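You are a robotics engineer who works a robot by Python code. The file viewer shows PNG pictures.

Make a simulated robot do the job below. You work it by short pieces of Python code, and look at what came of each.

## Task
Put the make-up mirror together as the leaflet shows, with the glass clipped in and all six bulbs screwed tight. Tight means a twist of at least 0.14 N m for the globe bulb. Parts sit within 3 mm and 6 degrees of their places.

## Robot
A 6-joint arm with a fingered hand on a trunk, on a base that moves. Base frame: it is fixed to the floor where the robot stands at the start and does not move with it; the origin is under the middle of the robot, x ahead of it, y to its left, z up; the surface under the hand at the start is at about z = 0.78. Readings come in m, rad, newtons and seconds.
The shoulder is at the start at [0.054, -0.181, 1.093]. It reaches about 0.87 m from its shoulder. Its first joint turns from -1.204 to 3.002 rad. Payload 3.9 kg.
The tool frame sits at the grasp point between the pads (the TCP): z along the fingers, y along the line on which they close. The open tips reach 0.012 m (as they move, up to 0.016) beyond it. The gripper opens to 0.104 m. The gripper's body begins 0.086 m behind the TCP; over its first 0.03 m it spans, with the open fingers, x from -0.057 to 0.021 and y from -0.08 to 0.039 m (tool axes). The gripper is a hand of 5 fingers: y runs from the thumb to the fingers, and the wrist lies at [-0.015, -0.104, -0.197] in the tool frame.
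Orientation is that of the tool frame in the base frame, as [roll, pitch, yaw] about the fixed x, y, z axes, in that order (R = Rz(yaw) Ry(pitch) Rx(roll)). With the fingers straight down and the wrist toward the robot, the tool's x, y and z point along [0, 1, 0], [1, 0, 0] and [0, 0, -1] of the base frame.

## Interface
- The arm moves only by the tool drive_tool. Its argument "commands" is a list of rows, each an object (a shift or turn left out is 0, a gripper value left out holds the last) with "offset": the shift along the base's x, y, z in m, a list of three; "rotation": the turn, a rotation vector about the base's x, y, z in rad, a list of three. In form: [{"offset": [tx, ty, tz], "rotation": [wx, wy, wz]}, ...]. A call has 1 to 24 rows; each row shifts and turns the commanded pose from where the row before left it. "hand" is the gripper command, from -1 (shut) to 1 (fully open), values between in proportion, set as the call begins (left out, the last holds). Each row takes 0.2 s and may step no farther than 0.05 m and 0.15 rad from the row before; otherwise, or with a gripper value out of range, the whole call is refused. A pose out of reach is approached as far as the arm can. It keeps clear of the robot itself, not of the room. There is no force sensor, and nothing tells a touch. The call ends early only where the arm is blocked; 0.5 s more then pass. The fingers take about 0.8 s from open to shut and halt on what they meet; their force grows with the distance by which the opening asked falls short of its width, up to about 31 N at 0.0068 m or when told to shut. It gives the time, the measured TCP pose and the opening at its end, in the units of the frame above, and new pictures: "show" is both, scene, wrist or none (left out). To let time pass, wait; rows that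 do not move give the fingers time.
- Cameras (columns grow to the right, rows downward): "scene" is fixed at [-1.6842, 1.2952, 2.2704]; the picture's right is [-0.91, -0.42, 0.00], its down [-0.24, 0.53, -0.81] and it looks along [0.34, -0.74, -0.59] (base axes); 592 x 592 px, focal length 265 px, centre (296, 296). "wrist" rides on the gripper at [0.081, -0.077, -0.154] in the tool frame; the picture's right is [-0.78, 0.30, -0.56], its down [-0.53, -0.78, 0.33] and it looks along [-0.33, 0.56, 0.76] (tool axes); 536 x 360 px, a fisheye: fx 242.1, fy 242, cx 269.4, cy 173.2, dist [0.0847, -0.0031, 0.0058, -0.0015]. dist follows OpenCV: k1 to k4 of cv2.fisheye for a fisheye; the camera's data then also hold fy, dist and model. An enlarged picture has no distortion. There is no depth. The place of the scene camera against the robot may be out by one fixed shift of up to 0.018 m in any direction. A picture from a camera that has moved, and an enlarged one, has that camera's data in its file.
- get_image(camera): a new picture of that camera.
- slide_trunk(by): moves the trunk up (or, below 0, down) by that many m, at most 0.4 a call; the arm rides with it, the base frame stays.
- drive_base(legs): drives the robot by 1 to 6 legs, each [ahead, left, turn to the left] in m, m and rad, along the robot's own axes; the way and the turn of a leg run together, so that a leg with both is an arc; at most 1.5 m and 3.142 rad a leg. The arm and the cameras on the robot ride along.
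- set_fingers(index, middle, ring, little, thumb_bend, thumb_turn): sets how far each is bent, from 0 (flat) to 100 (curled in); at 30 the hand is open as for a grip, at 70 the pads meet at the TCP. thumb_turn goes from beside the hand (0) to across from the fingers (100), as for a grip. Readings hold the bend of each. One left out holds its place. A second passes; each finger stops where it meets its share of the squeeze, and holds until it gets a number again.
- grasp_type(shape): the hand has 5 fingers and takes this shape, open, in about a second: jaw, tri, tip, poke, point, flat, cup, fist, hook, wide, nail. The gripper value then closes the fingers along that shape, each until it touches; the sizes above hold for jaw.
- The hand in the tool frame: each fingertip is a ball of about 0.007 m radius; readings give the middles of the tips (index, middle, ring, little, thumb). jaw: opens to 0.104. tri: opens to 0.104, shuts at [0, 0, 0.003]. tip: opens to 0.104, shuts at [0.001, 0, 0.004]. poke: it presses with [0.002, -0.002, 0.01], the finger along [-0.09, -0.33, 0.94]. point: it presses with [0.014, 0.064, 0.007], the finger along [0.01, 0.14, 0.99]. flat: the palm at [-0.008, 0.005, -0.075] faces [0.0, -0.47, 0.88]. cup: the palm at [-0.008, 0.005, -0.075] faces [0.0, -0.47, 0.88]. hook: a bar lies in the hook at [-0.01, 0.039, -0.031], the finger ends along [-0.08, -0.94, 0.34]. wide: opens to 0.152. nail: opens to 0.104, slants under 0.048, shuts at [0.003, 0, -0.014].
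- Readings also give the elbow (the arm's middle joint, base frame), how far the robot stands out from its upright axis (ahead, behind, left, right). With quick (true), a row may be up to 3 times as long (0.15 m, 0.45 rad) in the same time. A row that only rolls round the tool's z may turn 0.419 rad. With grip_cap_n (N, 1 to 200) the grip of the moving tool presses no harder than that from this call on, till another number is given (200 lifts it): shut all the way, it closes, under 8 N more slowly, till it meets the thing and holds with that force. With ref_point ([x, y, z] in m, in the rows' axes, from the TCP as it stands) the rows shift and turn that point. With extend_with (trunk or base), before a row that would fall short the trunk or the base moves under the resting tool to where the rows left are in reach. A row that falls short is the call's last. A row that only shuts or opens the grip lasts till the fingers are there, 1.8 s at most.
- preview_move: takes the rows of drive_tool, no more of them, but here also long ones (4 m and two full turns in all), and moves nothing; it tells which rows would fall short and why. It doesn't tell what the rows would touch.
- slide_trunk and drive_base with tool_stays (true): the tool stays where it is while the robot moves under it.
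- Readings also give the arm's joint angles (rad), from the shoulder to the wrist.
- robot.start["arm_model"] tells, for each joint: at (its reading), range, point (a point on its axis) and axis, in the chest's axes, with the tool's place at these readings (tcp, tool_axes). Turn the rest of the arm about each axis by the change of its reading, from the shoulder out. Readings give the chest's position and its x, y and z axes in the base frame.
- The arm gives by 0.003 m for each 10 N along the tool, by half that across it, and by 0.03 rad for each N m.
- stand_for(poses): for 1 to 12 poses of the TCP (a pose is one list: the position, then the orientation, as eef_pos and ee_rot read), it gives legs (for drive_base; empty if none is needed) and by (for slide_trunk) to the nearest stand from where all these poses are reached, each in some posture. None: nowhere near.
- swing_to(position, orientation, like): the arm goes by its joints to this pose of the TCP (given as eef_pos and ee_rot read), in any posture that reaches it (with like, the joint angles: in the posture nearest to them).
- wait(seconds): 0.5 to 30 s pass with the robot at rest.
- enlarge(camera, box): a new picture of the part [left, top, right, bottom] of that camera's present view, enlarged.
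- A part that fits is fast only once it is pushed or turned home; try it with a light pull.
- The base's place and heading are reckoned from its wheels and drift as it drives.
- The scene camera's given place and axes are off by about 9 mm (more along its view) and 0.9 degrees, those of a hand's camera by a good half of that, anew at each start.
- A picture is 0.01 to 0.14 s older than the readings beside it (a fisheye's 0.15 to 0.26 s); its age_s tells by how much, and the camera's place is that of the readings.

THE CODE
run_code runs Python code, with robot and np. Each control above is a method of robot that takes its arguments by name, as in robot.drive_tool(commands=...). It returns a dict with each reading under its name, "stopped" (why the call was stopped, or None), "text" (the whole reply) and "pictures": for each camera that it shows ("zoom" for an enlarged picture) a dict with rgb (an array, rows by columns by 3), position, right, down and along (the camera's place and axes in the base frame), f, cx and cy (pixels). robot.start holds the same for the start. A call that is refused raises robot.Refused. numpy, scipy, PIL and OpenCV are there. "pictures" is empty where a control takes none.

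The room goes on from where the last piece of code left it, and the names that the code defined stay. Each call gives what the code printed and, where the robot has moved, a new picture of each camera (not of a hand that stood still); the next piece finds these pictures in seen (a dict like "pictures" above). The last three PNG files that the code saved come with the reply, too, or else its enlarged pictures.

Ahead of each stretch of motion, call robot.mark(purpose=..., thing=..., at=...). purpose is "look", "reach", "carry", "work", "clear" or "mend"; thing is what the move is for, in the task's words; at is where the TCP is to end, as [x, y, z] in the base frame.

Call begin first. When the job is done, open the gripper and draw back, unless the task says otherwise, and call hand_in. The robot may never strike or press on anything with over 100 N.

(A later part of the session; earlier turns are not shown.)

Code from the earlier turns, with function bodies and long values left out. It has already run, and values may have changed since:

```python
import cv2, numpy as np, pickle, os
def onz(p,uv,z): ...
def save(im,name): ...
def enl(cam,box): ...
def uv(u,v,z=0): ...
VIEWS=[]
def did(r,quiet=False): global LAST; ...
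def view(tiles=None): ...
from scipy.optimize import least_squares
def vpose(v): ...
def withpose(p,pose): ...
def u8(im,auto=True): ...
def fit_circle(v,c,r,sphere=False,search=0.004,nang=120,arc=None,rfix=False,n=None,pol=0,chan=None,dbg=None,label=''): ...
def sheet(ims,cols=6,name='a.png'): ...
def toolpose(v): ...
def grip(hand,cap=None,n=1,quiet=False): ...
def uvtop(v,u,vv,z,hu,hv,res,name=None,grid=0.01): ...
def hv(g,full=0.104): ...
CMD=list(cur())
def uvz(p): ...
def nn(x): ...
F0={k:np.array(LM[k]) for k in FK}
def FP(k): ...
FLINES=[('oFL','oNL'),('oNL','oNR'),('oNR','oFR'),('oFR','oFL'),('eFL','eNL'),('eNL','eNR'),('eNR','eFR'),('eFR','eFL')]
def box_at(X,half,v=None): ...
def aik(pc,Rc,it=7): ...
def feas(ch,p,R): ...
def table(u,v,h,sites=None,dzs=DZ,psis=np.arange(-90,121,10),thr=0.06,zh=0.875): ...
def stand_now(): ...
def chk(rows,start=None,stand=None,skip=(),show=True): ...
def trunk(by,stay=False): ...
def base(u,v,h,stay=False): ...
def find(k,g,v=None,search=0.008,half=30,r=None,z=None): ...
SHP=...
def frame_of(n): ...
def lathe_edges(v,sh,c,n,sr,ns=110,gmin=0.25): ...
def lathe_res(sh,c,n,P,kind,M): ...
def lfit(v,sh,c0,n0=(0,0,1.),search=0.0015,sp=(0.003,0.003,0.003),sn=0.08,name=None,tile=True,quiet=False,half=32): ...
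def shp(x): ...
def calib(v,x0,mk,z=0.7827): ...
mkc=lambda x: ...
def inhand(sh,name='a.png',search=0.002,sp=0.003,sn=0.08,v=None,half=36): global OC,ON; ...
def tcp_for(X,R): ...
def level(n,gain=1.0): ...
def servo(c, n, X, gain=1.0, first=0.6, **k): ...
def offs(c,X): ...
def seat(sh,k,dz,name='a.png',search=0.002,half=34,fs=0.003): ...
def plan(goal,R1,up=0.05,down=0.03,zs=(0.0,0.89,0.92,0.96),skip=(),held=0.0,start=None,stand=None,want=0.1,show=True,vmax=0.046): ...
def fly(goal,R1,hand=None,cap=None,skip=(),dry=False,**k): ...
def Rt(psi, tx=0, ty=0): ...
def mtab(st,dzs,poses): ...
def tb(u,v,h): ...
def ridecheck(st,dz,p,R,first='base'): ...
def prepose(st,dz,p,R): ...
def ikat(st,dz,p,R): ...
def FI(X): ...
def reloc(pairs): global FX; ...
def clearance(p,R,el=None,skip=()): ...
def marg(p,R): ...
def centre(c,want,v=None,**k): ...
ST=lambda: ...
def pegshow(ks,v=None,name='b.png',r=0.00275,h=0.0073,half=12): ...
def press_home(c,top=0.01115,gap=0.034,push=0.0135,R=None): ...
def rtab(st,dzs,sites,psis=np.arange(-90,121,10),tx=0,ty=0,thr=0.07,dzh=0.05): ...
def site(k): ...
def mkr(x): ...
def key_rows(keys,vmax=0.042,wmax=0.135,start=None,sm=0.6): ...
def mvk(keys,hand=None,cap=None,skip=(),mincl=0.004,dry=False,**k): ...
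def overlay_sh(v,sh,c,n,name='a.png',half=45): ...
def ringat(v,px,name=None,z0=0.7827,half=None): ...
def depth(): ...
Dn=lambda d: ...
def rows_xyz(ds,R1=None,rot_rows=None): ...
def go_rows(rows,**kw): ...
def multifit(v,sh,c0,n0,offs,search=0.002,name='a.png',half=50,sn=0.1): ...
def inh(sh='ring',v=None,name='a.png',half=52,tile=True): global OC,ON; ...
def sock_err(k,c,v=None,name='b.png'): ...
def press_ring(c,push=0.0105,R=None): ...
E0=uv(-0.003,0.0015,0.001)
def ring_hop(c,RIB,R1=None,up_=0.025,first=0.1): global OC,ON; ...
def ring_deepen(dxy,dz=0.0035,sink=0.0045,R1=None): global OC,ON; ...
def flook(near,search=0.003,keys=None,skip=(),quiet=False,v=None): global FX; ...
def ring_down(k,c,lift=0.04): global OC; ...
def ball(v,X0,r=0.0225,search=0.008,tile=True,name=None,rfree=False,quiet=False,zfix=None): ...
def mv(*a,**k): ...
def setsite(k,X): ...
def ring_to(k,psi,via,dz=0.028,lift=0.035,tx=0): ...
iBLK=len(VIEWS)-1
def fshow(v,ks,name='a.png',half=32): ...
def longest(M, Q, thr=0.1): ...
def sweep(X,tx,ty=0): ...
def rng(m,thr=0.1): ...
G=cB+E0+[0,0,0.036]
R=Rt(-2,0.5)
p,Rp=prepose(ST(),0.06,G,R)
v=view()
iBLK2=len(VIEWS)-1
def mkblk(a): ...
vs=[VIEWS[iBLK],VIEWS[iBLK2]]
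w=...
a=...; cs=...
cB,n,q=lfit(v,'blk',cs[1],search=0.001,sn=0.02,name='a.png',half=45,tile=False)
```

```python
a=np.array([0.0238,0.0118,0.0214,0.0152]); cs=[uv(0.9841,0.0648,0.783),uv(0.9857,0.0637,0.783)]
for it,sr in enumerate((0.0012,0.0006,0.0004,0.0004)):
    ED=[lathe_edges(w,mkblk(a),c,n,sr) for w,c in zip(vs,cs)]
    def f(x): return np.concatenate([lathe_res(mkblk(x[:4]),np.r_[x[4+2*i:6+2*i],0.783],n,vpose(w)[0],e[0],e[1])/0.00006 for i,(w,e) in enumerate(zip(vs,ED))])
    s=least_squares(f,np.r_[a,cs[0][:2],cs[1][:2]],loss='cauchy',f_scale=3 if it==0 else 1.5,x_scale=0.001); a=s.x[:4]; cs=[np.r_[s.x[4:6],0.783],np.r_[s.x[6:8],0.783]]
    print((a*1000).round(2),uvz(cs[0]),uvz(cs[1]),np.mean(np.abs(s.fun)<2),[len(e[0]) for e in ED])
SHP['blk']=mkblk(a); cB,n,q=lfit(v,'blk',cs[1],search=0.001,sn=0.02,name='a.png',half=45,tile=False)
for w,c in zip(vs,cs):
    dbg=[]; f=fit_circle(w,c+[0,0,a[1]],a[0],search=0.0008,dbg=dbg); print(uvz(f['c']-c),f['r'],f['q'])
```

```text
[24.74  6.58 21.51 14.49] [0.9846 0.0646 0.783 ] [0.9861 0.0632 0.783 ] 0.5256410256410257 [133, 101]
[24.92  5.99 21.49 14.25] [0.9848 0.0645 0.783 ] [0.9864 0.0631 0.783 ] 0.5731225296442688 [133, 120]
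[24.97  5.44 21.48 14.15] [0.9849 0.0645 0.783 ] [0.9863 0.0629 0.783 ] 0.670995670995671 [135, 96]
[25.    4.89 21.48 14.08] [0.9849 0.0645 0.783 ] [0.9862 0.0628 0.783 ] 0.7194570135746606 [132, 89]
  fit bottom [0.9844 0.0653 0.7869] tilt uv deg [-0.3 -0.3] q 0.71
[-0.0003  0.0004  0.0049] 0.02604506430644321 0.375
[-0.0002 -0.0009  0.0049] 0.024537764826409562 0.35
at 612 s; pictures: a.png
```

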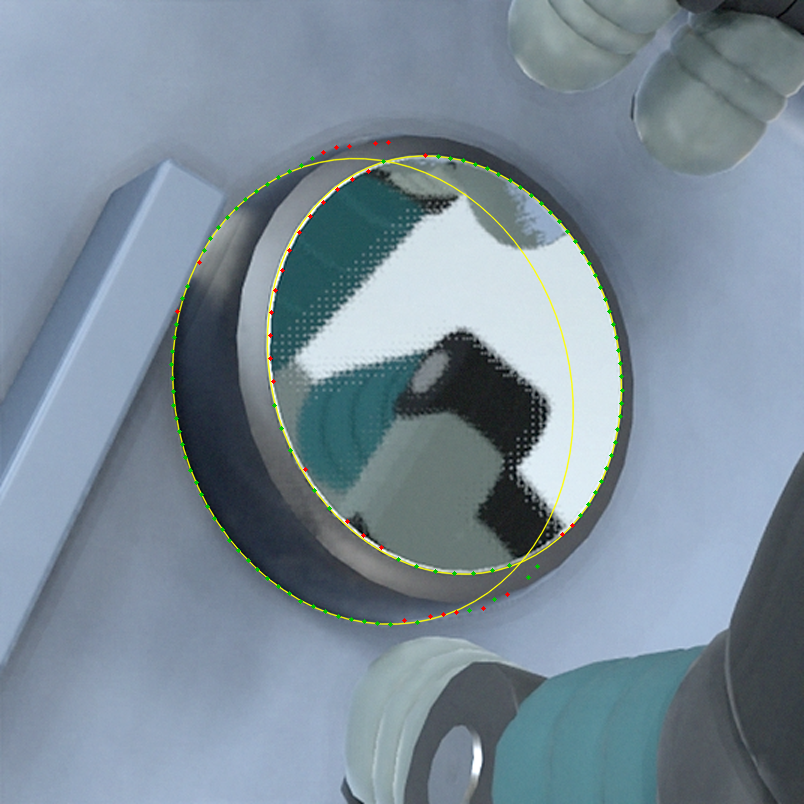

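```python
w=v; z=withpose(w['tiles'][0],vpose(w))
pts=np.array([(237,345),(245,270),(275,205),(330,155),(400,135),(470,143),(540,180),(595,250),(628,340),(633,400),(622,480),(585,550),(530,590),(460,602),(390,588),(320,540),(265,460)],float)/1.5
def circ(P):
    A=np.c_[2*P[:,:2],np.ones(len(P))]; s=np.linalg.lstsq(A,(P[:,:2]**2).sum(1),rcond=None)[0]; return s[:2],np.sqrt(s[2]+s[:2]@s[:2])
ft=fit_circle(w,cs[1]+[0,0,0.0142],0.0215,search=0.0008); print('top',uvz(ft['c']),ft['r'],ft['q'])
for h in(0.010,0.011,0.012,0.013,0.014):
    c2,r2=circ(onz(z,pts,0.783+h)); f=fit_circle(w,np.r_[c2,0.783+h],r2,search=0.0004,rfix=True); print(h,(uvz(f['c']-ft['c'])*1000).round(2),round(r2,5),f['q'])
```

```text
top [0.9862 0.0632 0.7972] 0.021743850480127308 0.6916666666666667
0.01 [ 1.08 -1.05 -4.2 ] 0.02514 0.55
0.011 [ 0.63 -0.55 -3.2 ] 0.025 0.5416666666666666
0.012 [ 0.18 -0.05 -2.2 ] 0.02487 0.5416666666666666
0.013 [-0.27  0.44 -1.2 ] 0.02473 0.5416666666666666
0.014 [-0.72  0.94 -0.2 ] 0.0246 0.5416666666666666
at 612 s; pictures: none, as the robot has not moved
```

```python
a=np.array([0.02485,0.0122,0.02165,0.0143])
def mkblk(a): return dict(prof=[(a[0],0),(a[0],a[1]),(a[2],a[3])],top=(a[2],a[3]),col=(-1,-1,-1),thr=-900,full=True)
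for it,sr in enumerate((0.0006,0.0004)):
    ED=[lathe_edges(w,mkblk(a),c,np.array([0,0,1.]),sr) for w,c in zip(vs,cs)]
    def f(x): return np.concatenate([lathe_res(mkblk(x[:4]),np.r_[x[4+2*i:6+2*i],0.783],np.array([0,0,1.]),vpose(w)[0],e[0],e[1])/0.00006 for i,(w,e) in enumerate(zip(vs,ED))])
    s=least_squares(f,np.r_[a,cs[0][:2],cs[1][:2]],loss='cauchy',f_scale=1.5,x_scale=0.001); a=s.x[:4]; cs=[np.r_[s.x[4:6],0.783],np.r_[s.x[6:8],0.783]]
    print((a*1000).round(2),uvz(cs[0]),uvz(cs[1]),np.mean(np.abs(s.fun)<2),[len(e[0]) for e in ED])
SHP['blk']=mkblk(a); lfit(vs[0],'blk',cs[0],search=0.001,sn=0.02,half=45,tile=False); cB,n,q=lfit(v,'blk',cs[1],search=0.001,sn=0.02,name='a.png',half=45,tile=False)
```

```text
[24.7  12.28 21.44 14.56] [0.9846 0.0646 0.783 ] [0.9863 0.0632 0.783 ] 0.6340579710144928 [150, 126]
[24.7  12.24 21.45 14.58] [0.9846 0.0646 0.783 ] [0.9864 0.0631 0.783 ] 0.6973180076628352 [150, 111]
  fit bottom [0.9848 0.0645 0.7827] tilt uv deg [-0.1  0.1] q 0.71
  fit bottom [0.9842 0.0656 0.7869] tilt uv deg [-0.3 -0.2] q 0.60
at 612 s; pictures: a.png
```

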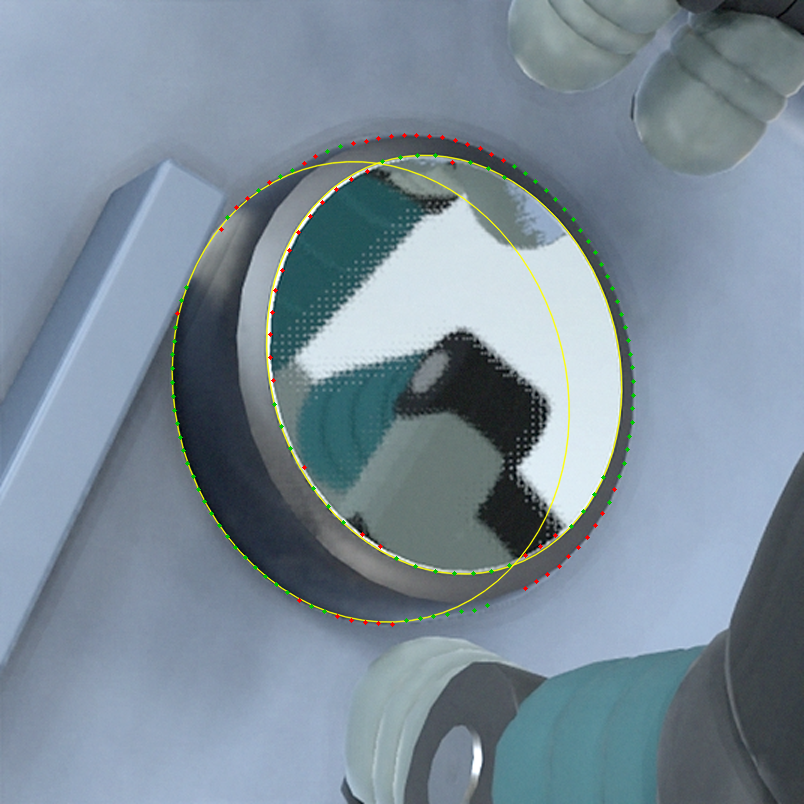

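```python
up=np.array([0,0,1.]); cs=[uv(0.9848,0.0645,0.7827),uv(0.9842,0.0656,0.7869)]
for it,sr in enumerate((0.0005,0.0004)):
    ED=[lathe_edges(w,mkblk(a),c,up,sr) for w,c in zip(vs,cs)]
    def f(x): return np.concatenate([lathe_res(mkblk(x[:4]),np.r_[x[4+2*i:6+2*i],0.7835+(2*i-1)*x[8]],up,vpose(w)[0],e[0],e[1])/0.00006 for i,(w,e) in enumerate(zip(vs,ED))])
    s=least_squares(f,np.r_[a,cs[0][:2],cs[1][:2],0.002],loss='cauchy',f_scale=1.5,x_scale=0.001); a=s.x[:4]; cs=[np.r_[s.x[4:6],0.7835-s.x[8]],np.r_[s.x[6:8],0.7835+s.x[8]]]
    print((a*1000).round(2),uvz(cs[0]),uvz(cs[1]),np.mean(np.abs(s.fun)<2))
SHP['blk']=mkblk(a); cB,n,q=lfit(v,'blk',cs[1],search=0.001,sn=0.02,half=45,tile=False)
p_,R_=toolpose(v); d=cB-p_-R_@np.array([0,0.0005,0.0119]); print(uvz(d))
mv([CMD[0]+d*[1,1,0.15],CMD[0]+d*[1,1,0.9],CMD[0]+d],vmax=0.008,blend=0.003,hand=hv(0.058))
OC=np.array([0,0.0005,0.012]); ON=np.array([0,0,-1.]); c,n,q=inh('blk',name='a.png')
```

```text
[24.86 12.35 21.56 14.66] [0.9856 0.0641 0.7813] [0.9846 0.065  0.7857] 0.65
[24.85 12.39 21.56 14.69] [0.9856 0.0641 0.7813] [0.9846 0.065  0.7857] 0.6644295302013423
  fit bottom [0.9846 0.0653 0.7861] tilt uv deg [-0.2 -1.1] q 0.60
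[ 0.0028  0.0007 -0.0249]
  chk n 5 margin 0.24@5 dq 0.03 clear 0.035 sill@1
  t 613.3 tcp [0.9831 0.0669 0.7963] gap 0.0577  defl uvz mm [-0.   0.8 -1.9] rot [0.0012 0.004  0.    ]
  fit bottom [0.9846 0.0653 0.7809] tilt uv deg [-0.9 -0.9] q 0.51
  in tool [-0.6  0.8 15.5] [-0.011 -0.013 -1.   ] pads at [11.8 10.4 13.4] gap 0.0577
at 613 s; pictures: scene, wrist, a.png
```

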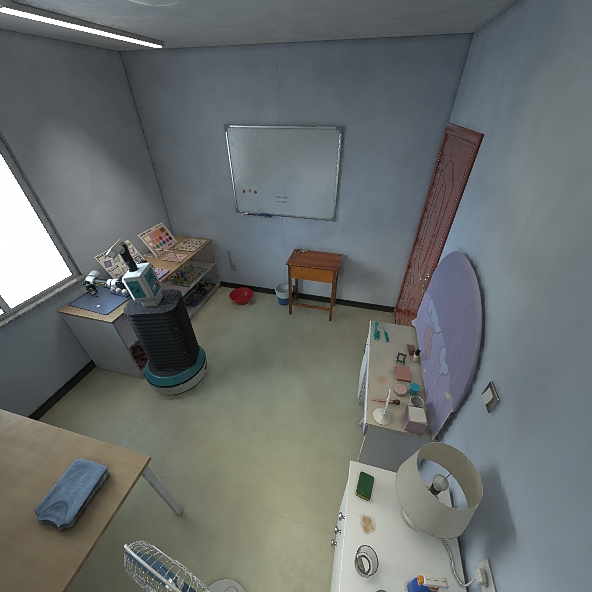

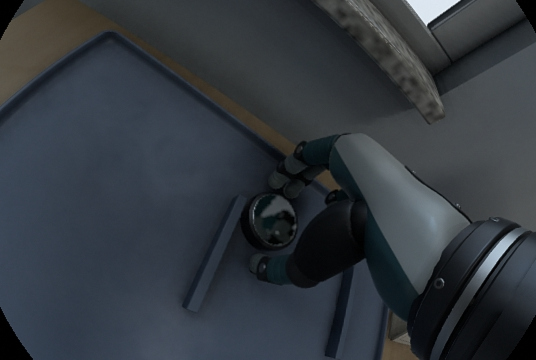

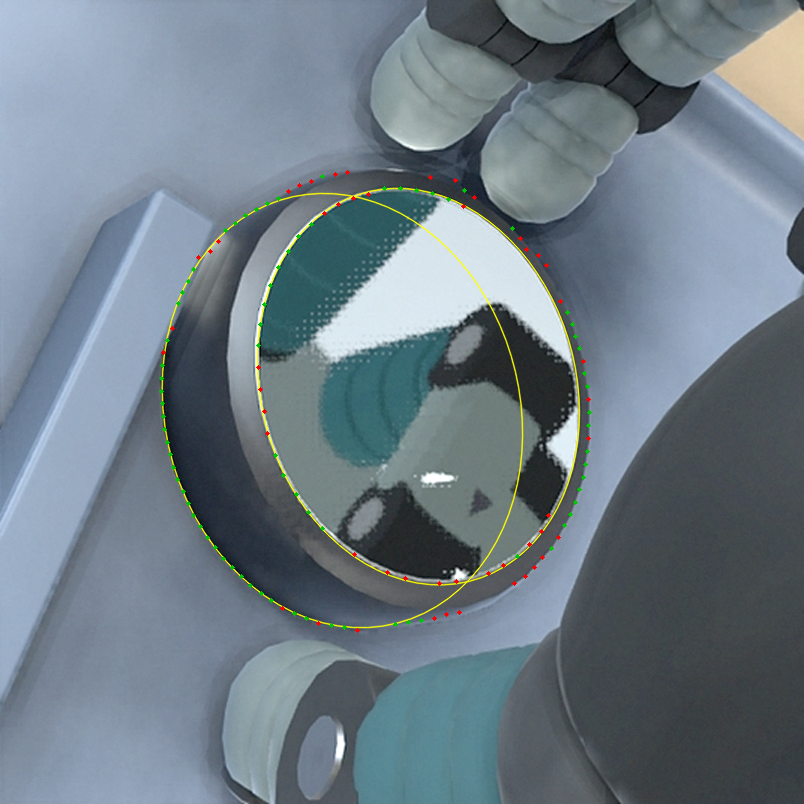

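```python
def mkblk(a): return dict(prof=[(a[0],0),(a[0],a[1]),(0.0214,0.0146)],top=(a[0],a[1]),col=(-1,-1,-1),thr=-900,full=True)
a=np.array([0.02485,0.0124]); vs=[VIEWS[iBLK],VIEWS[iBLK2],VIEWS[-1]]; cs=[cs[0],cs[1],c.copy()]
for it,sr in enumerate((0.0006,0.0005,0.0004)):
    ED=[lathe_edges(w,mkblk(a),c_,up,sr) for w,c_ in zip(vs,cs)]
    zz=lambda x:0.783+np.array([x[8],x[9],-x[8]-x[9]])
    def f(x): return np.concatenate([lathe_res(mkblk(x[:2]),np.r_[x[2+2*i:4+2*i],zz(x)[i]],up,vpose(w)[0],e[0],e[1])/0.00006 for i,(w,e) in enumerate(zip(vs,ED))])
    s=least_squares(f,np.r_[a,cs[0][:2],cs[1][:2],cs[2][:2],cs[0][2]-0.783,cs[1][2]-0.783],loss='cauchy',f_scale=2.5,x_scale=0.001); a=s.x[:2]; cs=[np.r_[s.x[2+2*i:4+2*i],zz(s.x)[i]] for i in range(3)]
    print((a*1000).round(2),[uvz(c_).round(4) for c_ in cs],np.mean(np.abs(s.fun)<2),[len(e[0]) for e in ED])
SHP['blk']=mkblk(a); c,n,q=inh('blk',v=VIEWS[-1],name='a.png',tile=False)
```

```text
[24.78 12.42] [array([0.9854, 0.0642, 0.7816]), array([0.9845, 0.0653, 0.7862]), array([0.9844, 0.0655, 0.7812])] 0.5040650406504065 [125, 125, 119]
[24.74 12.52] [array([0.9854, 0.0643, 0.7816]), array([0.9844, 0.0653, 0.7862]), array([0.9843, 0.0655, 0.7812])] 0.5263157894736842 [123, 127, 111]
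[24.72 12.56] [array([0.9854, 0.0643, 0.7816]), array([0.9844, 0.0653, 0.7862]), array([0.9843, 0.0655, 0.7812])] 0.5495750708215298 [124, 119, 110]
  fit bottom [0.9845 0.0658 0.7799] tilt uv deg [ 0.2 -4.5] q 0.45
  in tool [-0.2  0.7 16.5] [-0.074  0.008 -0.997] pads at [12.9 12.7 13.5] gap 0.0577
at 613 s; pictures: a.png
```

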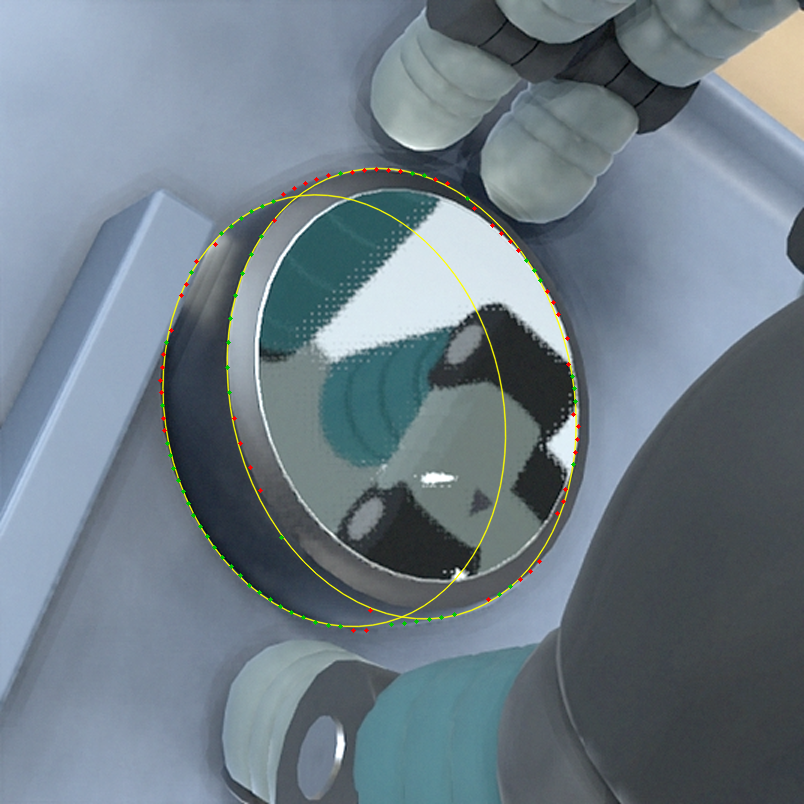

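```python
ims=[u8(enl('wrist',b)['rgb'].astype(float)**0.6*11) for b in([236,190,276,230],[236,215,276,255],[266,185,306,225],[266,215,306,255])]
sheet(ims,cols=2,name='a.png')
```

```text
at 613 s; pictures: a.png
```

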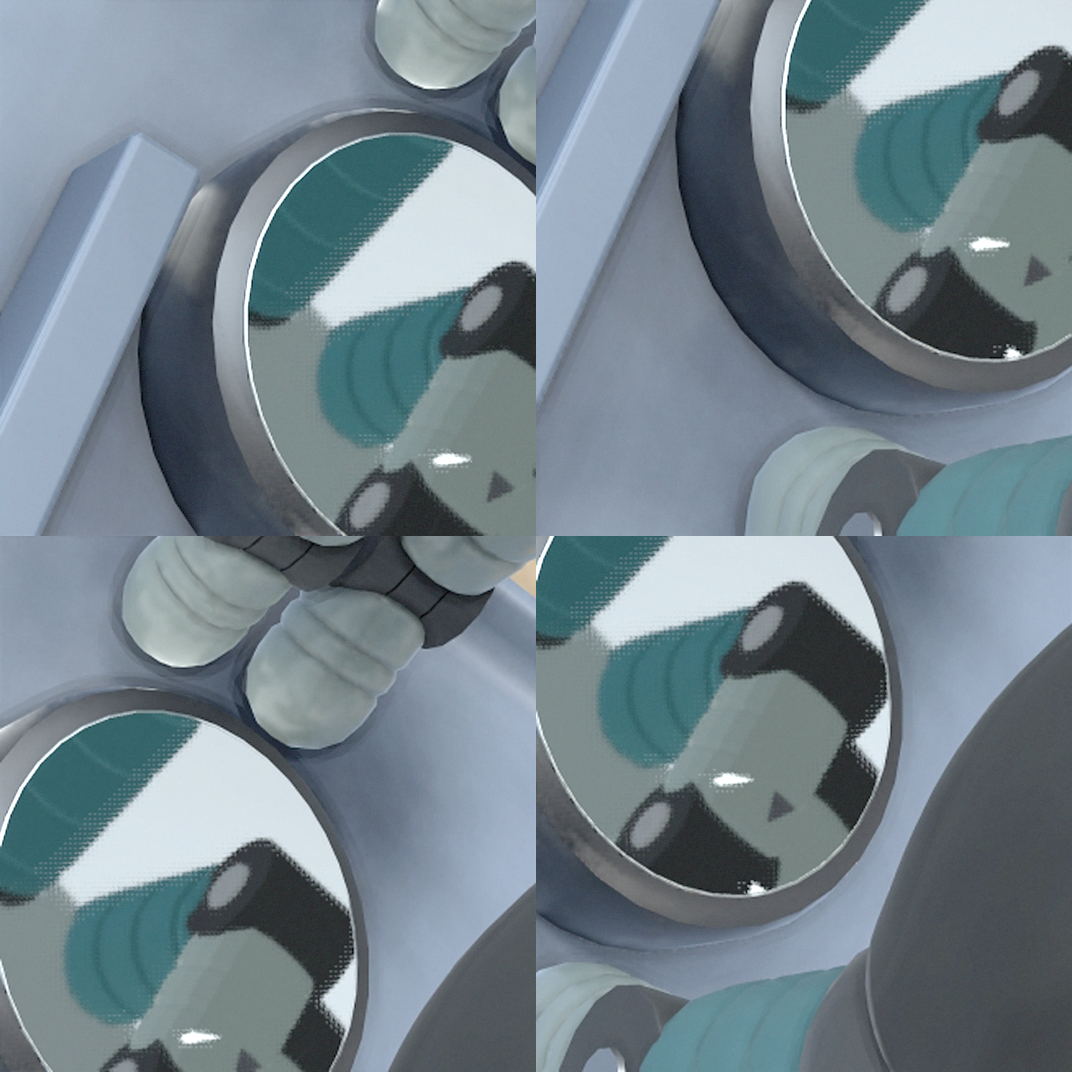

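```python
def mkblk(a): return dict(prof=[(a[0],0),(a[0],a[1]),(a[2],a[3])],top=(a[2],a[3]),col=(-1,-1,-1),thr=-900,full=True)
a=np.array([0.0250,0.0105,0.0241,0.0131]); cs=[uv(0.9856,0.0641,0.7815),uv(0.9846,0.065,0.786),uv(0.9846,0.0653,0.781)]
for it,sr in enumerate((0.0006,0.0005,0.0004,0.0003)):
    ED=[lathe_edges(w,mkblk(a),c_,up,sr) for w,c_ in zip(vs,cs)]
    zz=lambda x:0.783+np.array([x[10],x[11],-x[10]-x[11]])
    def f(x): return np.concatenate([lathe_res(mkblk(x[:4]),np.r_[x[4+2*i:6+2*i],zz(x)[i]],up,vpose(w)[0],e[0],e[1])/0.00006 for i,(w,e) in enumerate(zip(vs,ED))])
    s=least_squares(f,np.r_[a,cs[0][:2],cs[1][:2],cs[2][:2],cs[0][2]-0.783,cs[1][2]-0.783],loss='cauchy',f_scale=2.,x_scale=0.001); a=s.x[:4]; cs=[np.r_[s.x[4+2*i:6+2*i],zz(s.x)[i]] for i in range(3)]
    print((a*1000).round(2),[uvz(c_).round(4) for c_ in cs],np.mean(np.abs(s.fun)<2),[len(e[0]) for e in ED])
SHP['blk']=mkblk(a); p_,R_=toolpose(vs[2]); OC=(cs[2]-p_)@R_; ON=up@R_; c,n,q=inhand('blk',v=VIEWS[-1],name='a.png',search=0.0008,half=52)
```

```text
[25.01  8.87 24.1  13.04] [array([0.9856, 0.0642, 0.7818]), array([0.9846, 0.065 , 0.7861]), array([0.9846, 0.0652, 0.7811])] 0.8631578947368421 [132, 128, 120]
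[25.01  8.74 24.11 13.06] [array([0.9856, 0.0642, 0.7818]), array([0.9846, 0.065 , 0.7861]), array([0.9846, 0.0652, 0.7811])] 0.8649350649350649 [133, 129, 123]
[25.    9.07 24.1  13.07] [array([0.9856, 0.0642, 0.7818]), array([0.9846, 0.065 , 0.7861]), array([0.9845, 0.0652, 0.7811])] 0.8708010335917312 [133, 128, 126]
[25.    8.86 24.1  13.06] [array([0.9856, 0.0642, 0.7818]), array([0.9846, 0.065 , 0.7861]), array([0.9846, 0.0652, 0.7811])] 0.8871391076115486 [131, 127, 123]
  fit bottom [0.9845 0.0653 0.7812] tilt uv deg [ 0.  -0.1] q 0.78
  in tool [-0.7  0.7 15.3] [ 0.003  0.003 -1.   ] gap 0.0577
at 613 s; pictures: a.png
```

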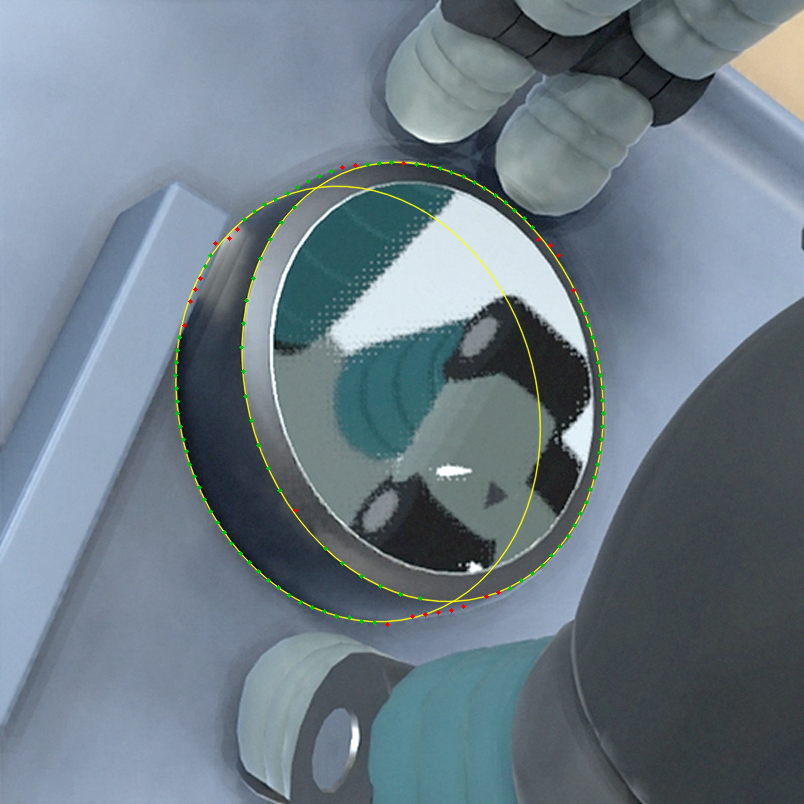

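```python
def inh2(sh,name='a.png',half=52,search=0.002,v=None):
    c,n,q=inhand(sh,name=name,search=search,half=half,v=v); print('  pads at',depth()); return c,n,q
mv([CMD[0]+R_@np.array([-0.0005,0.0005,0.0042])],vmax=0.005); grip(hv(0.0435),10,n=2,quiet=True)
OC=np.array([0,-0.001,0.012]); ON=np.array([0,0,-1.]); c,n,q=inh('blk')
```

```text
chk n 1 margin 0.23@1 dq 0.02 clear 0.048 sill@0
  t 613.7 tcp [0.984  0.0669 0.7951] gap 0.0582  defl uvz mm [0.3 1.3 1.1] rot [0.0021 0.0019 0.    ]
  fit bottom [0.9838 0.0643 0.7808] tilt uv deg [-0.1 -0. ] q 0.73
  in tool [-0.7 -1.4 13.6] [ 0.005  0.001 -1.   ] pads at [ 9.4  8.6 10.7] gap 0.0487
at 615 s; pictures: scene, wrist, a.png
```

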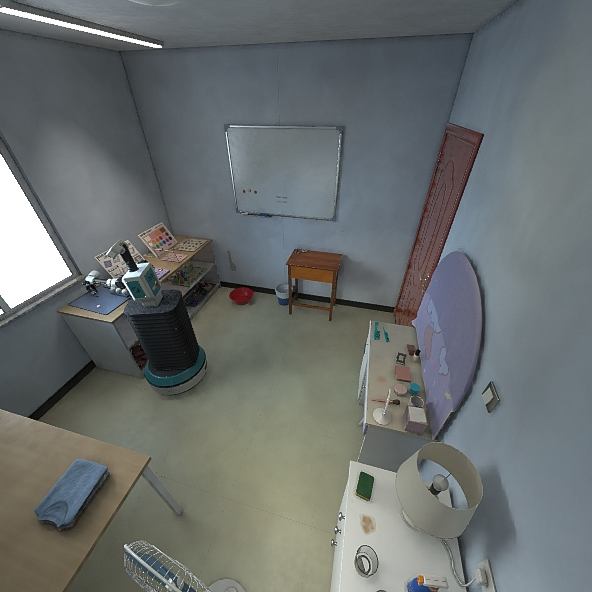

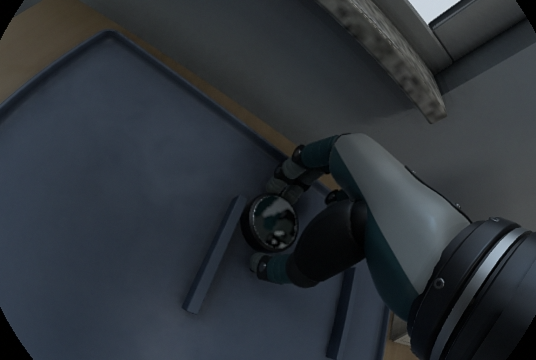

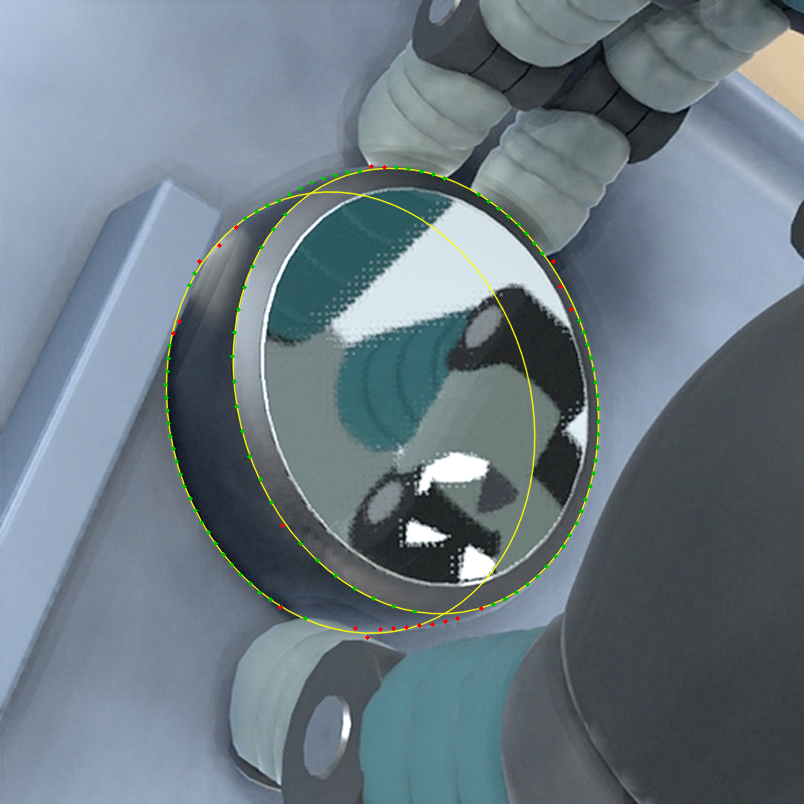

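```python
robot.mark(purpose='carry',thing='magnifier',at=[float(x) for x in FP('k1')])
mvk([(CMD[0]+[0,0,0.03],CMD[1],0.012),(uv(0.93,0.062,0.83),Rt(12)),(uv(0.875,0.062,0.83),Rt(28),0.02)],vmax=0.025)
c,n,q=inh('blk')
for dz in(0.06,0.15,0.235): print(ikat(ST(),dz,CMD[0]+[0,0,dz-0.06],CMD[1]))
```

```text
chk n 9 margin 0.23@0 dq 0.18 clear 0.026 b1@9
  t 616.9 tcp [0.8751 0.0633 0.8286] gap 0.0438  defl uvz mm [ 0.1  1.3 -1.4] rot [-0.0005 -0.0055  0.007 ]
  fit bottom [0.8743 0.0607 0.814 ] tilt uv deg [ 0.5 -0.8] q 0.76
  in tool [-0.5 -2.  14.5] [-0.019  0.003 -1.   ] pads at [10.3 10.1 11.7] gap 0.0438
ok 1 m 0.57 q [ 0.65  0.4   0.    1.53  0.51 -1.44 -0.17] elbow [ 0.499 -0.014  0.911] clear (np.float64(0.026019812970726492), 'b1')
ok 1 m 0.61 q [ 0.64  0.36  0.    1.39  0.47 -1.4  -0.22] elbow [ 0.493 -0.003  1.016] clear (np.float64(0.07580242187181511), 'b1')
ok 1 m 0.61 q [ 0.64  0.36  0.    1.37  0.47 -1.39 -0.22] elbow [ 0.492 -0.001  1.104] clear (np.float64(0.1490843155546708), 'b1')
at 617 s; pictures: scene, wrist, a.png
```

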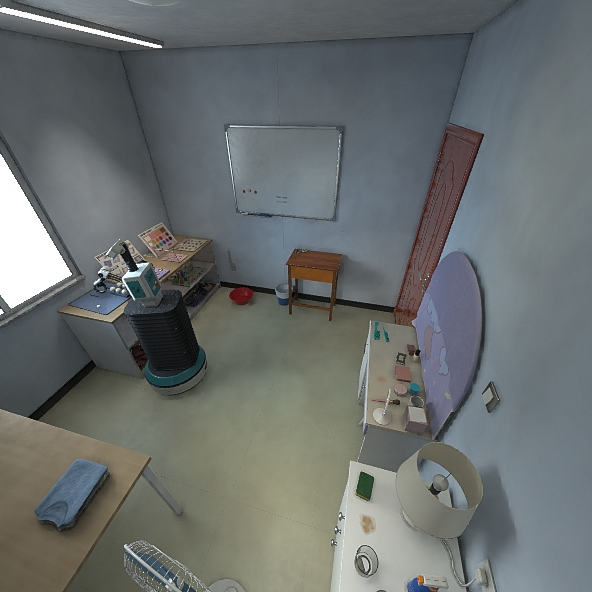

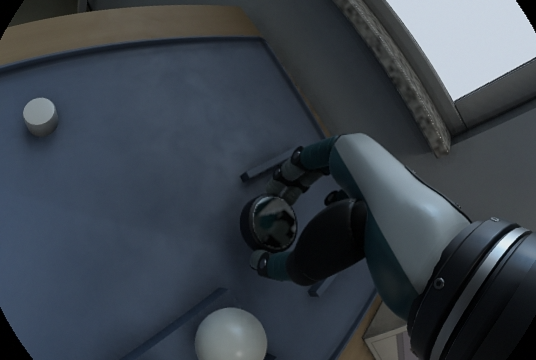

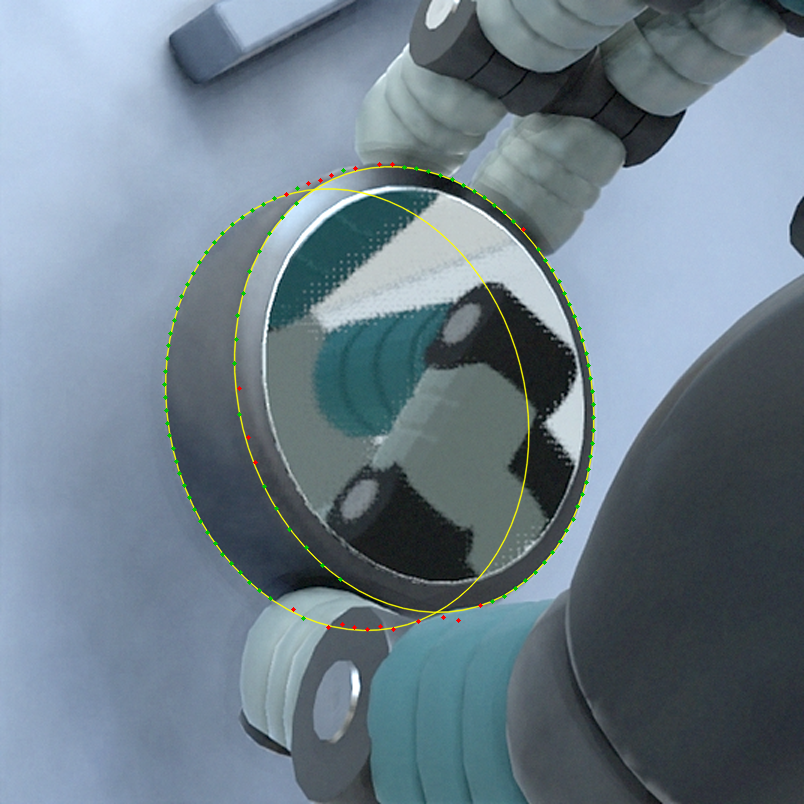

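```python
did(robot.wait(seconds=2.0),quiet=True); c,n,q=inh('blk')
```

```text
fit bottom [0.8743 0.0611 0.8142] tilt uv deg [ 0.4 -0.2] q 0.77
  in tool [-0.3 -1.8 13.8] [-0.007  0.007 -1.   ] pads at [ 9.9  9.5 11.2] gap 0.0434
at 619 s; pictures: scene, wrist, a.png
```

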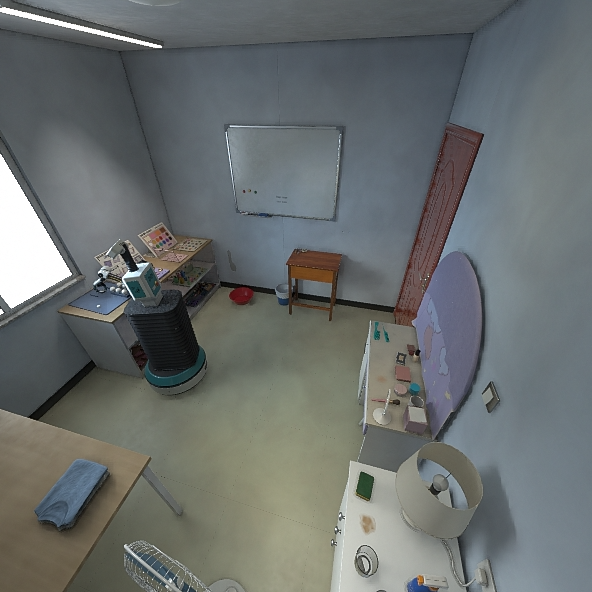

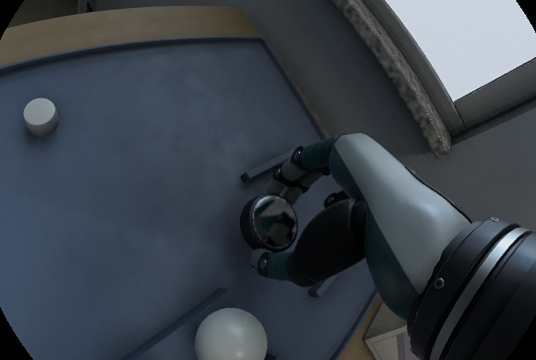

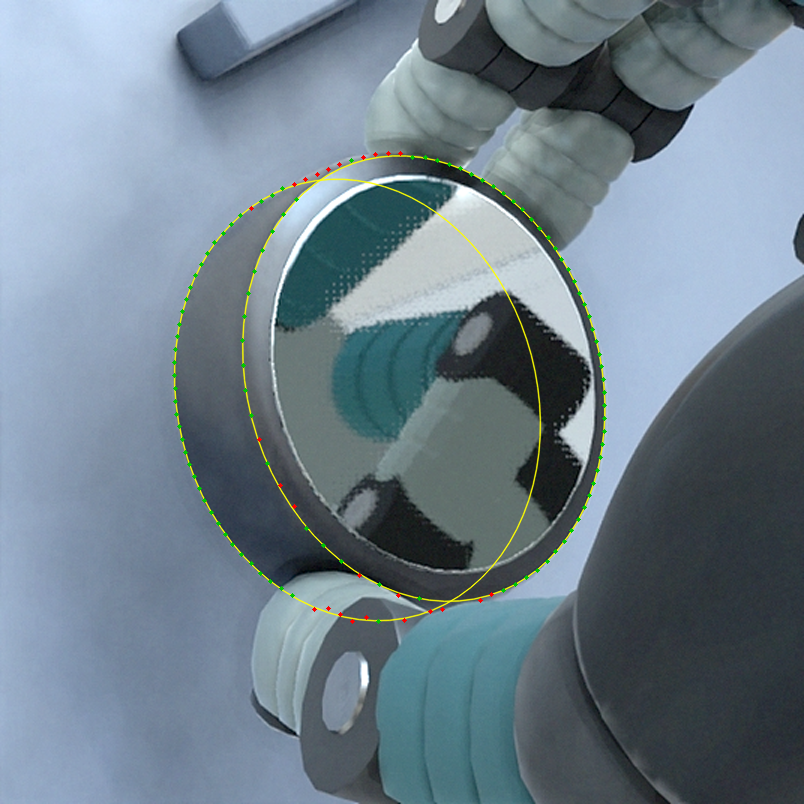

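```python
trunk(0.235-stand_now()[3]); c,n,q=inh('blk')
R=Rt(80); R=level(R@ON)@R; G=tcp_for(FP('k1')+[0,0,0.03],R)+E0*[0,0,1]; print(uvz(FP('k1')),uvz(G))
keys=[(uv(0.72,-0.02,0.945),Rt(58)),(uv(0.585,-0.17,0.885),Rt(86)),(G+[0,0,0.005],R),(G,R,0.008)]
mvk(keys,vmax=0.036,dry=True)
```

```text
trunk 0.235 tcp [0.8756 0.0626 0.9999] None
  fit bottom [0.8743 0.0611 0.9869] tilt uv deg [0.4 0. ] q 0.73
  in tool [-0.2 -2.4 14.4] [-0.004  0.006 -1.   ] pads at [10.4 10.  11.3] gap 0.0435
[ 0.5542 -0.3118  0.8111] [ 0.5543 -0.3095  0.8564]
  chk n 17 margin -0.14@12 dq 0.29 clear 0.048 b6@9
at 622 s; pictures: scene, wrist, a.png
```

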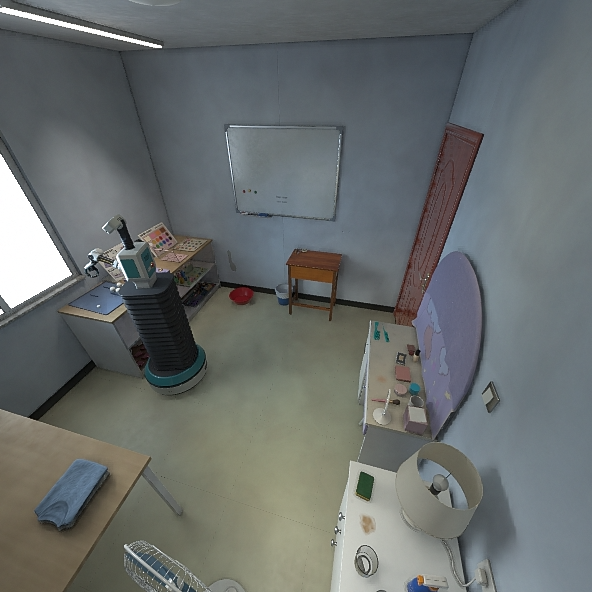

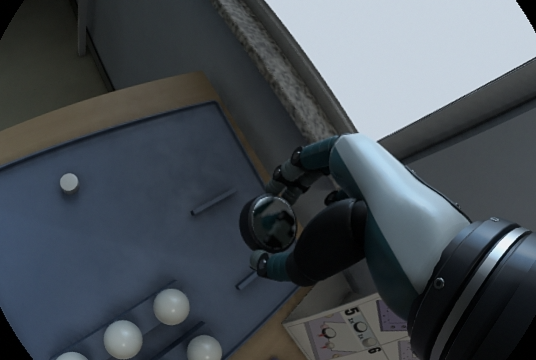

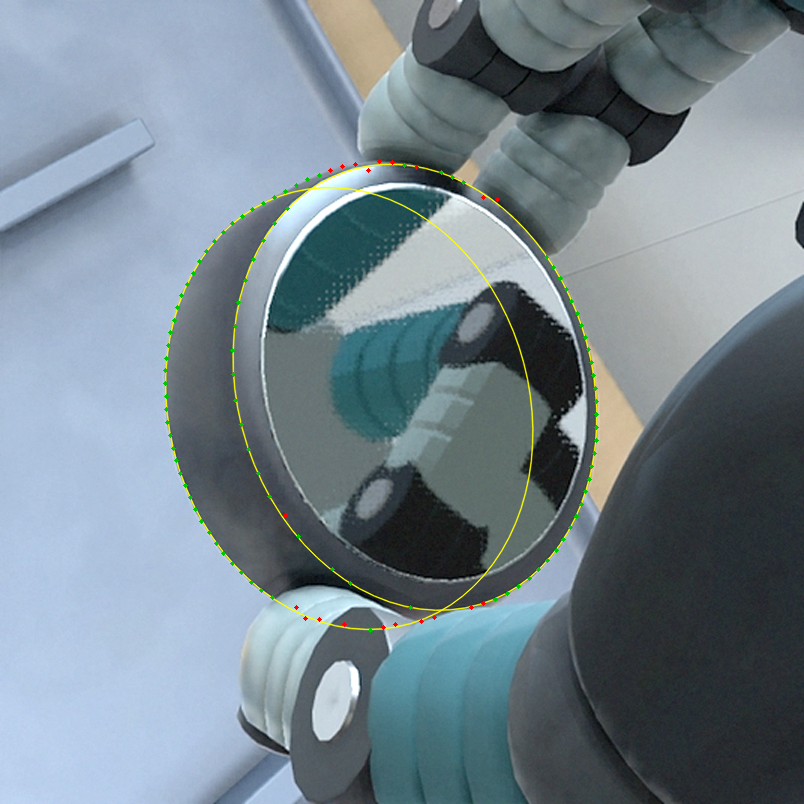

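```python
R=Rt(84); R=level(R@ON)@R; G=tcp_for(FP('k1')+[0,0,0.026],R)+E0*[0,0,1]
for keys in([(uv(0.735,-0.03,0.935),Rt(66)),(uv(0.635,-0.175,0.872),Rt(96)),(G+[0,0,0.004],R),(G,R,0.008)],
            [(uv(0.74,-0.05,0.925),Rt(68)),(uv(0.65,-0.19,0.868),Rt(92)),(G+[0,0,0.004],R),(G,R,0.008)]):
    rows=key_rows(keys,vmax=0.036); m,cl,dq=chk(rows)
if m>0.12:
    mvk(keys,vmax=0.036)
    v=flook(FP('k1'),search=.004); c,n,q=inh('blk',v=v); print((uvz(c-FP('k1'))*1000).round(1)); fshow(v,['k1','k2','sLn'],name='b.png',half=25)
```

```text
chk n 17 margin 0.19@15 dq 0.17 clear 0.041 b5@8
  chk n 17 margin 0.20@16 dq 0.17 clear 0.038 b5@8
  chk n 17 margin 0.20@16 dq 0.17 clear 0.038 b5@8
  t 625.8 tcp [ 0.5526 -0.3089  0.8556] gap 0.0435  defl uvz mm [-1.6  0.6  3.2] rot [0.0038 0.0037 0.0018]
frame ['oNLoNR'] rms 0.00 shift uvz mm [-18.1 -16.1  -0. ] rot deg [-0.   -0.   -1.69]
  fit bottom [ 0.5542 -0.3129  0.8402] tilt uv deg [ 0.  -0.3] q 0.81
  in tool [-0.2 -2.4 14.8] [-0.002  0.002 -1.   ] pads at [10.7 10.3 11.8] gap 0.0435
[ -1.8 -12.4  29.2]
at 626 s; pictures: scene, wrist, a.png, b.png
```

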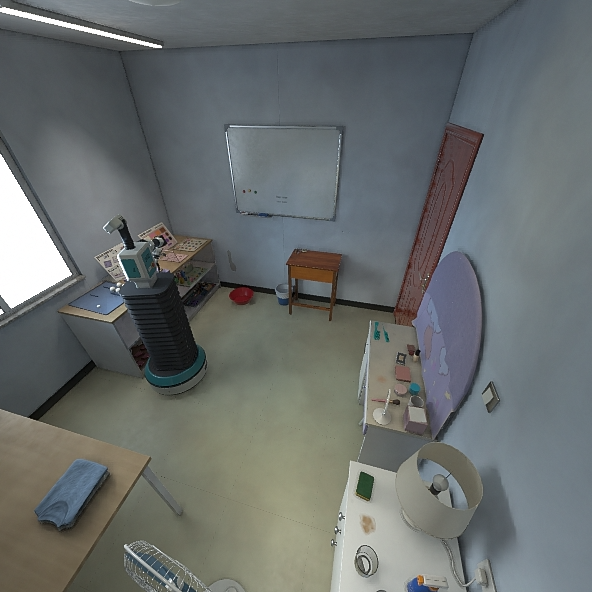

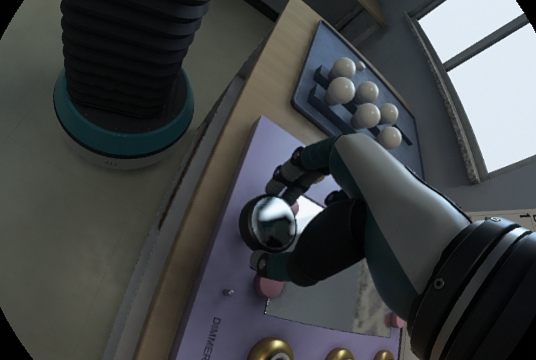

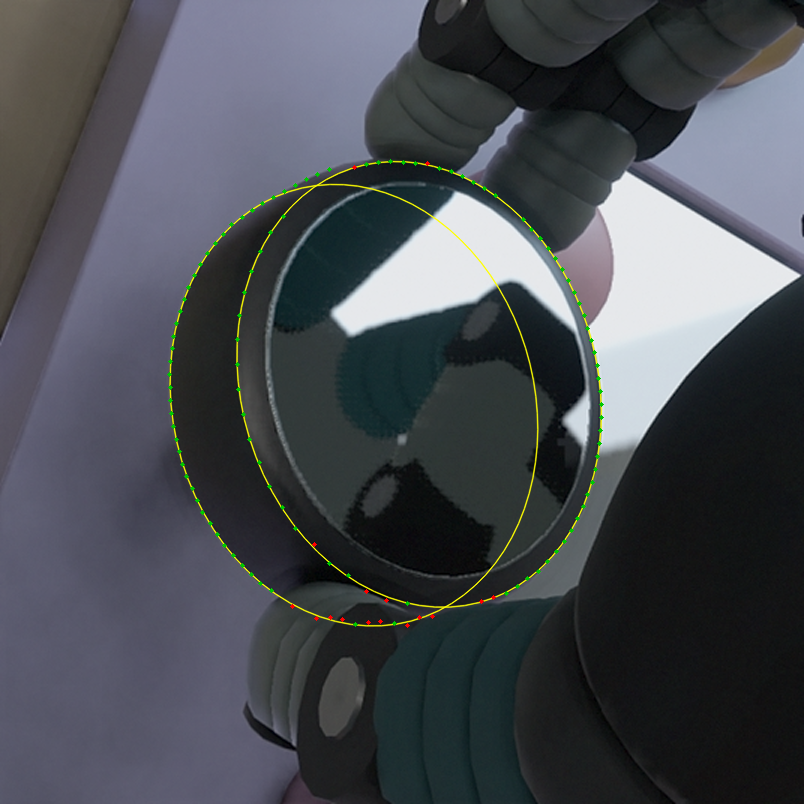

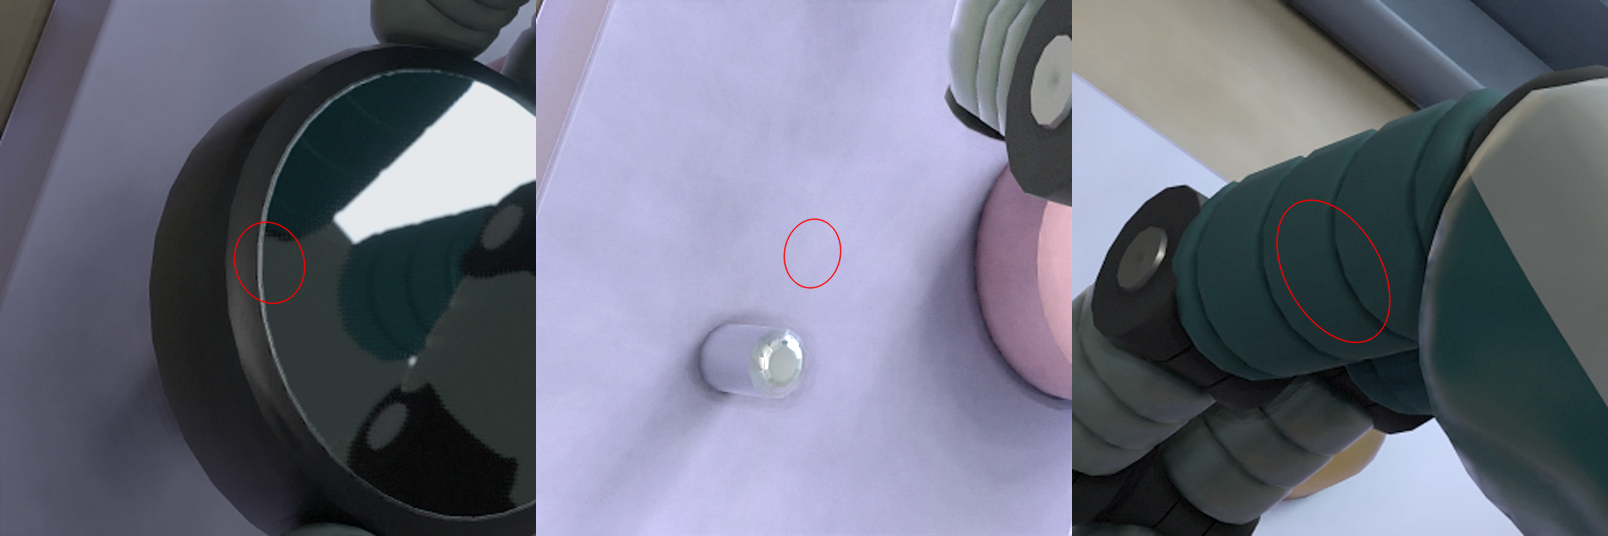

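```python
FX=np.r_[uv(-0.0195,-0.027,0)[:2],0,0,0,np.radians(-1.93)]
print({k:uvz(F0[k]).round(4).tolist() for k in F0}); print(FLINES); print(SHP['clip'])
for b in([225,95,305,175],[195,170,275,250],[170,240,270,340],[240,265,335,360],[300,280,380,360]): v['tiles'].append(enl('wrist',b))
v['tiles'].append(enl('wrist',box_at(FP('k2'),12,v)))
dbg=[]
for r_ in(0.0017,0.003): f=fit_circle(v,FP('k2'),r_,search=0.002,dbg=dbg); print(f and (uvz(f['c']-FP('k2')).round(4),f['r'],f['q']))
fshow(v,['k2','sRn','oNL','iNR' if 'iNR' in F0 else 'pnr'],name='a.png',half=22)
```

```text
{'eFL': [0.8463, -0.2187, 0.8034], 'eFR': [0.846, -0.3599, 0.8034], 'eNL': [0.6159, -0.2181, 0.8034], 'eNR': [0.6152, -0.3599, 0.8034], 'k1': [0.5741, -0.2891, 0.8111], 'k2': [0.5713, -0.3511, 0.816], 'oFL': [0.8765, -0.1452, 0.8034], 'oFR': [0.8759, -0.4344, 0.8034], 'oNL': [0.5476, -0.1446, 0.8034], 'oNR': [0.5471, -0.434, 0.8034], 'pfl': [0.854, -0.2479, 0.8107], 'pfr': [0.8539, -0.3314, 0.8107], 'pnl': [0.6091, -0.2474, 0.8107], 'pnr': [0.609, -0.3312, 0.8107], 'sLf': [0.8296, -0.1761, 0.8211], 'sLm': [0.732, -0.176, 0.8211], 'sLn': [0.6343, -0.1757, 0.8211], 'sRf': [0.8293, -0.4034, 0.8211], 'sRm': [0.7316, -0.4034, 0.8211], 'sRn': [0.6339, -0.4034, 0.8211]}
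[('oFL', 'oNL'), ('oNL', 'oNR'), ('oNR', 'oFR'), ('oFR', 'oFL'), ('eFL', 'eNL'), ('eNL', 'eNR'), ('eNR', 'eFR'), ('eFR', 'eFL')]
{'prof': [(0.01398, 0), (0.01398, 0.0089), (0.01306, 0.01115)], 'top': (0.01306, 0.01115), 'col': (1, -0.5, -0.5), 'thr': 2, 'full': False}
(array([0.0014, 0.0007, 0.    ]), np.float64(0.002102877315062073), np.float64(0.825))
(array([0.0012, 0.001 , 0.    ]), np.float64(0.0019913684971986103), np.float64(0.675))
at 626 s; pictures: a.png
```

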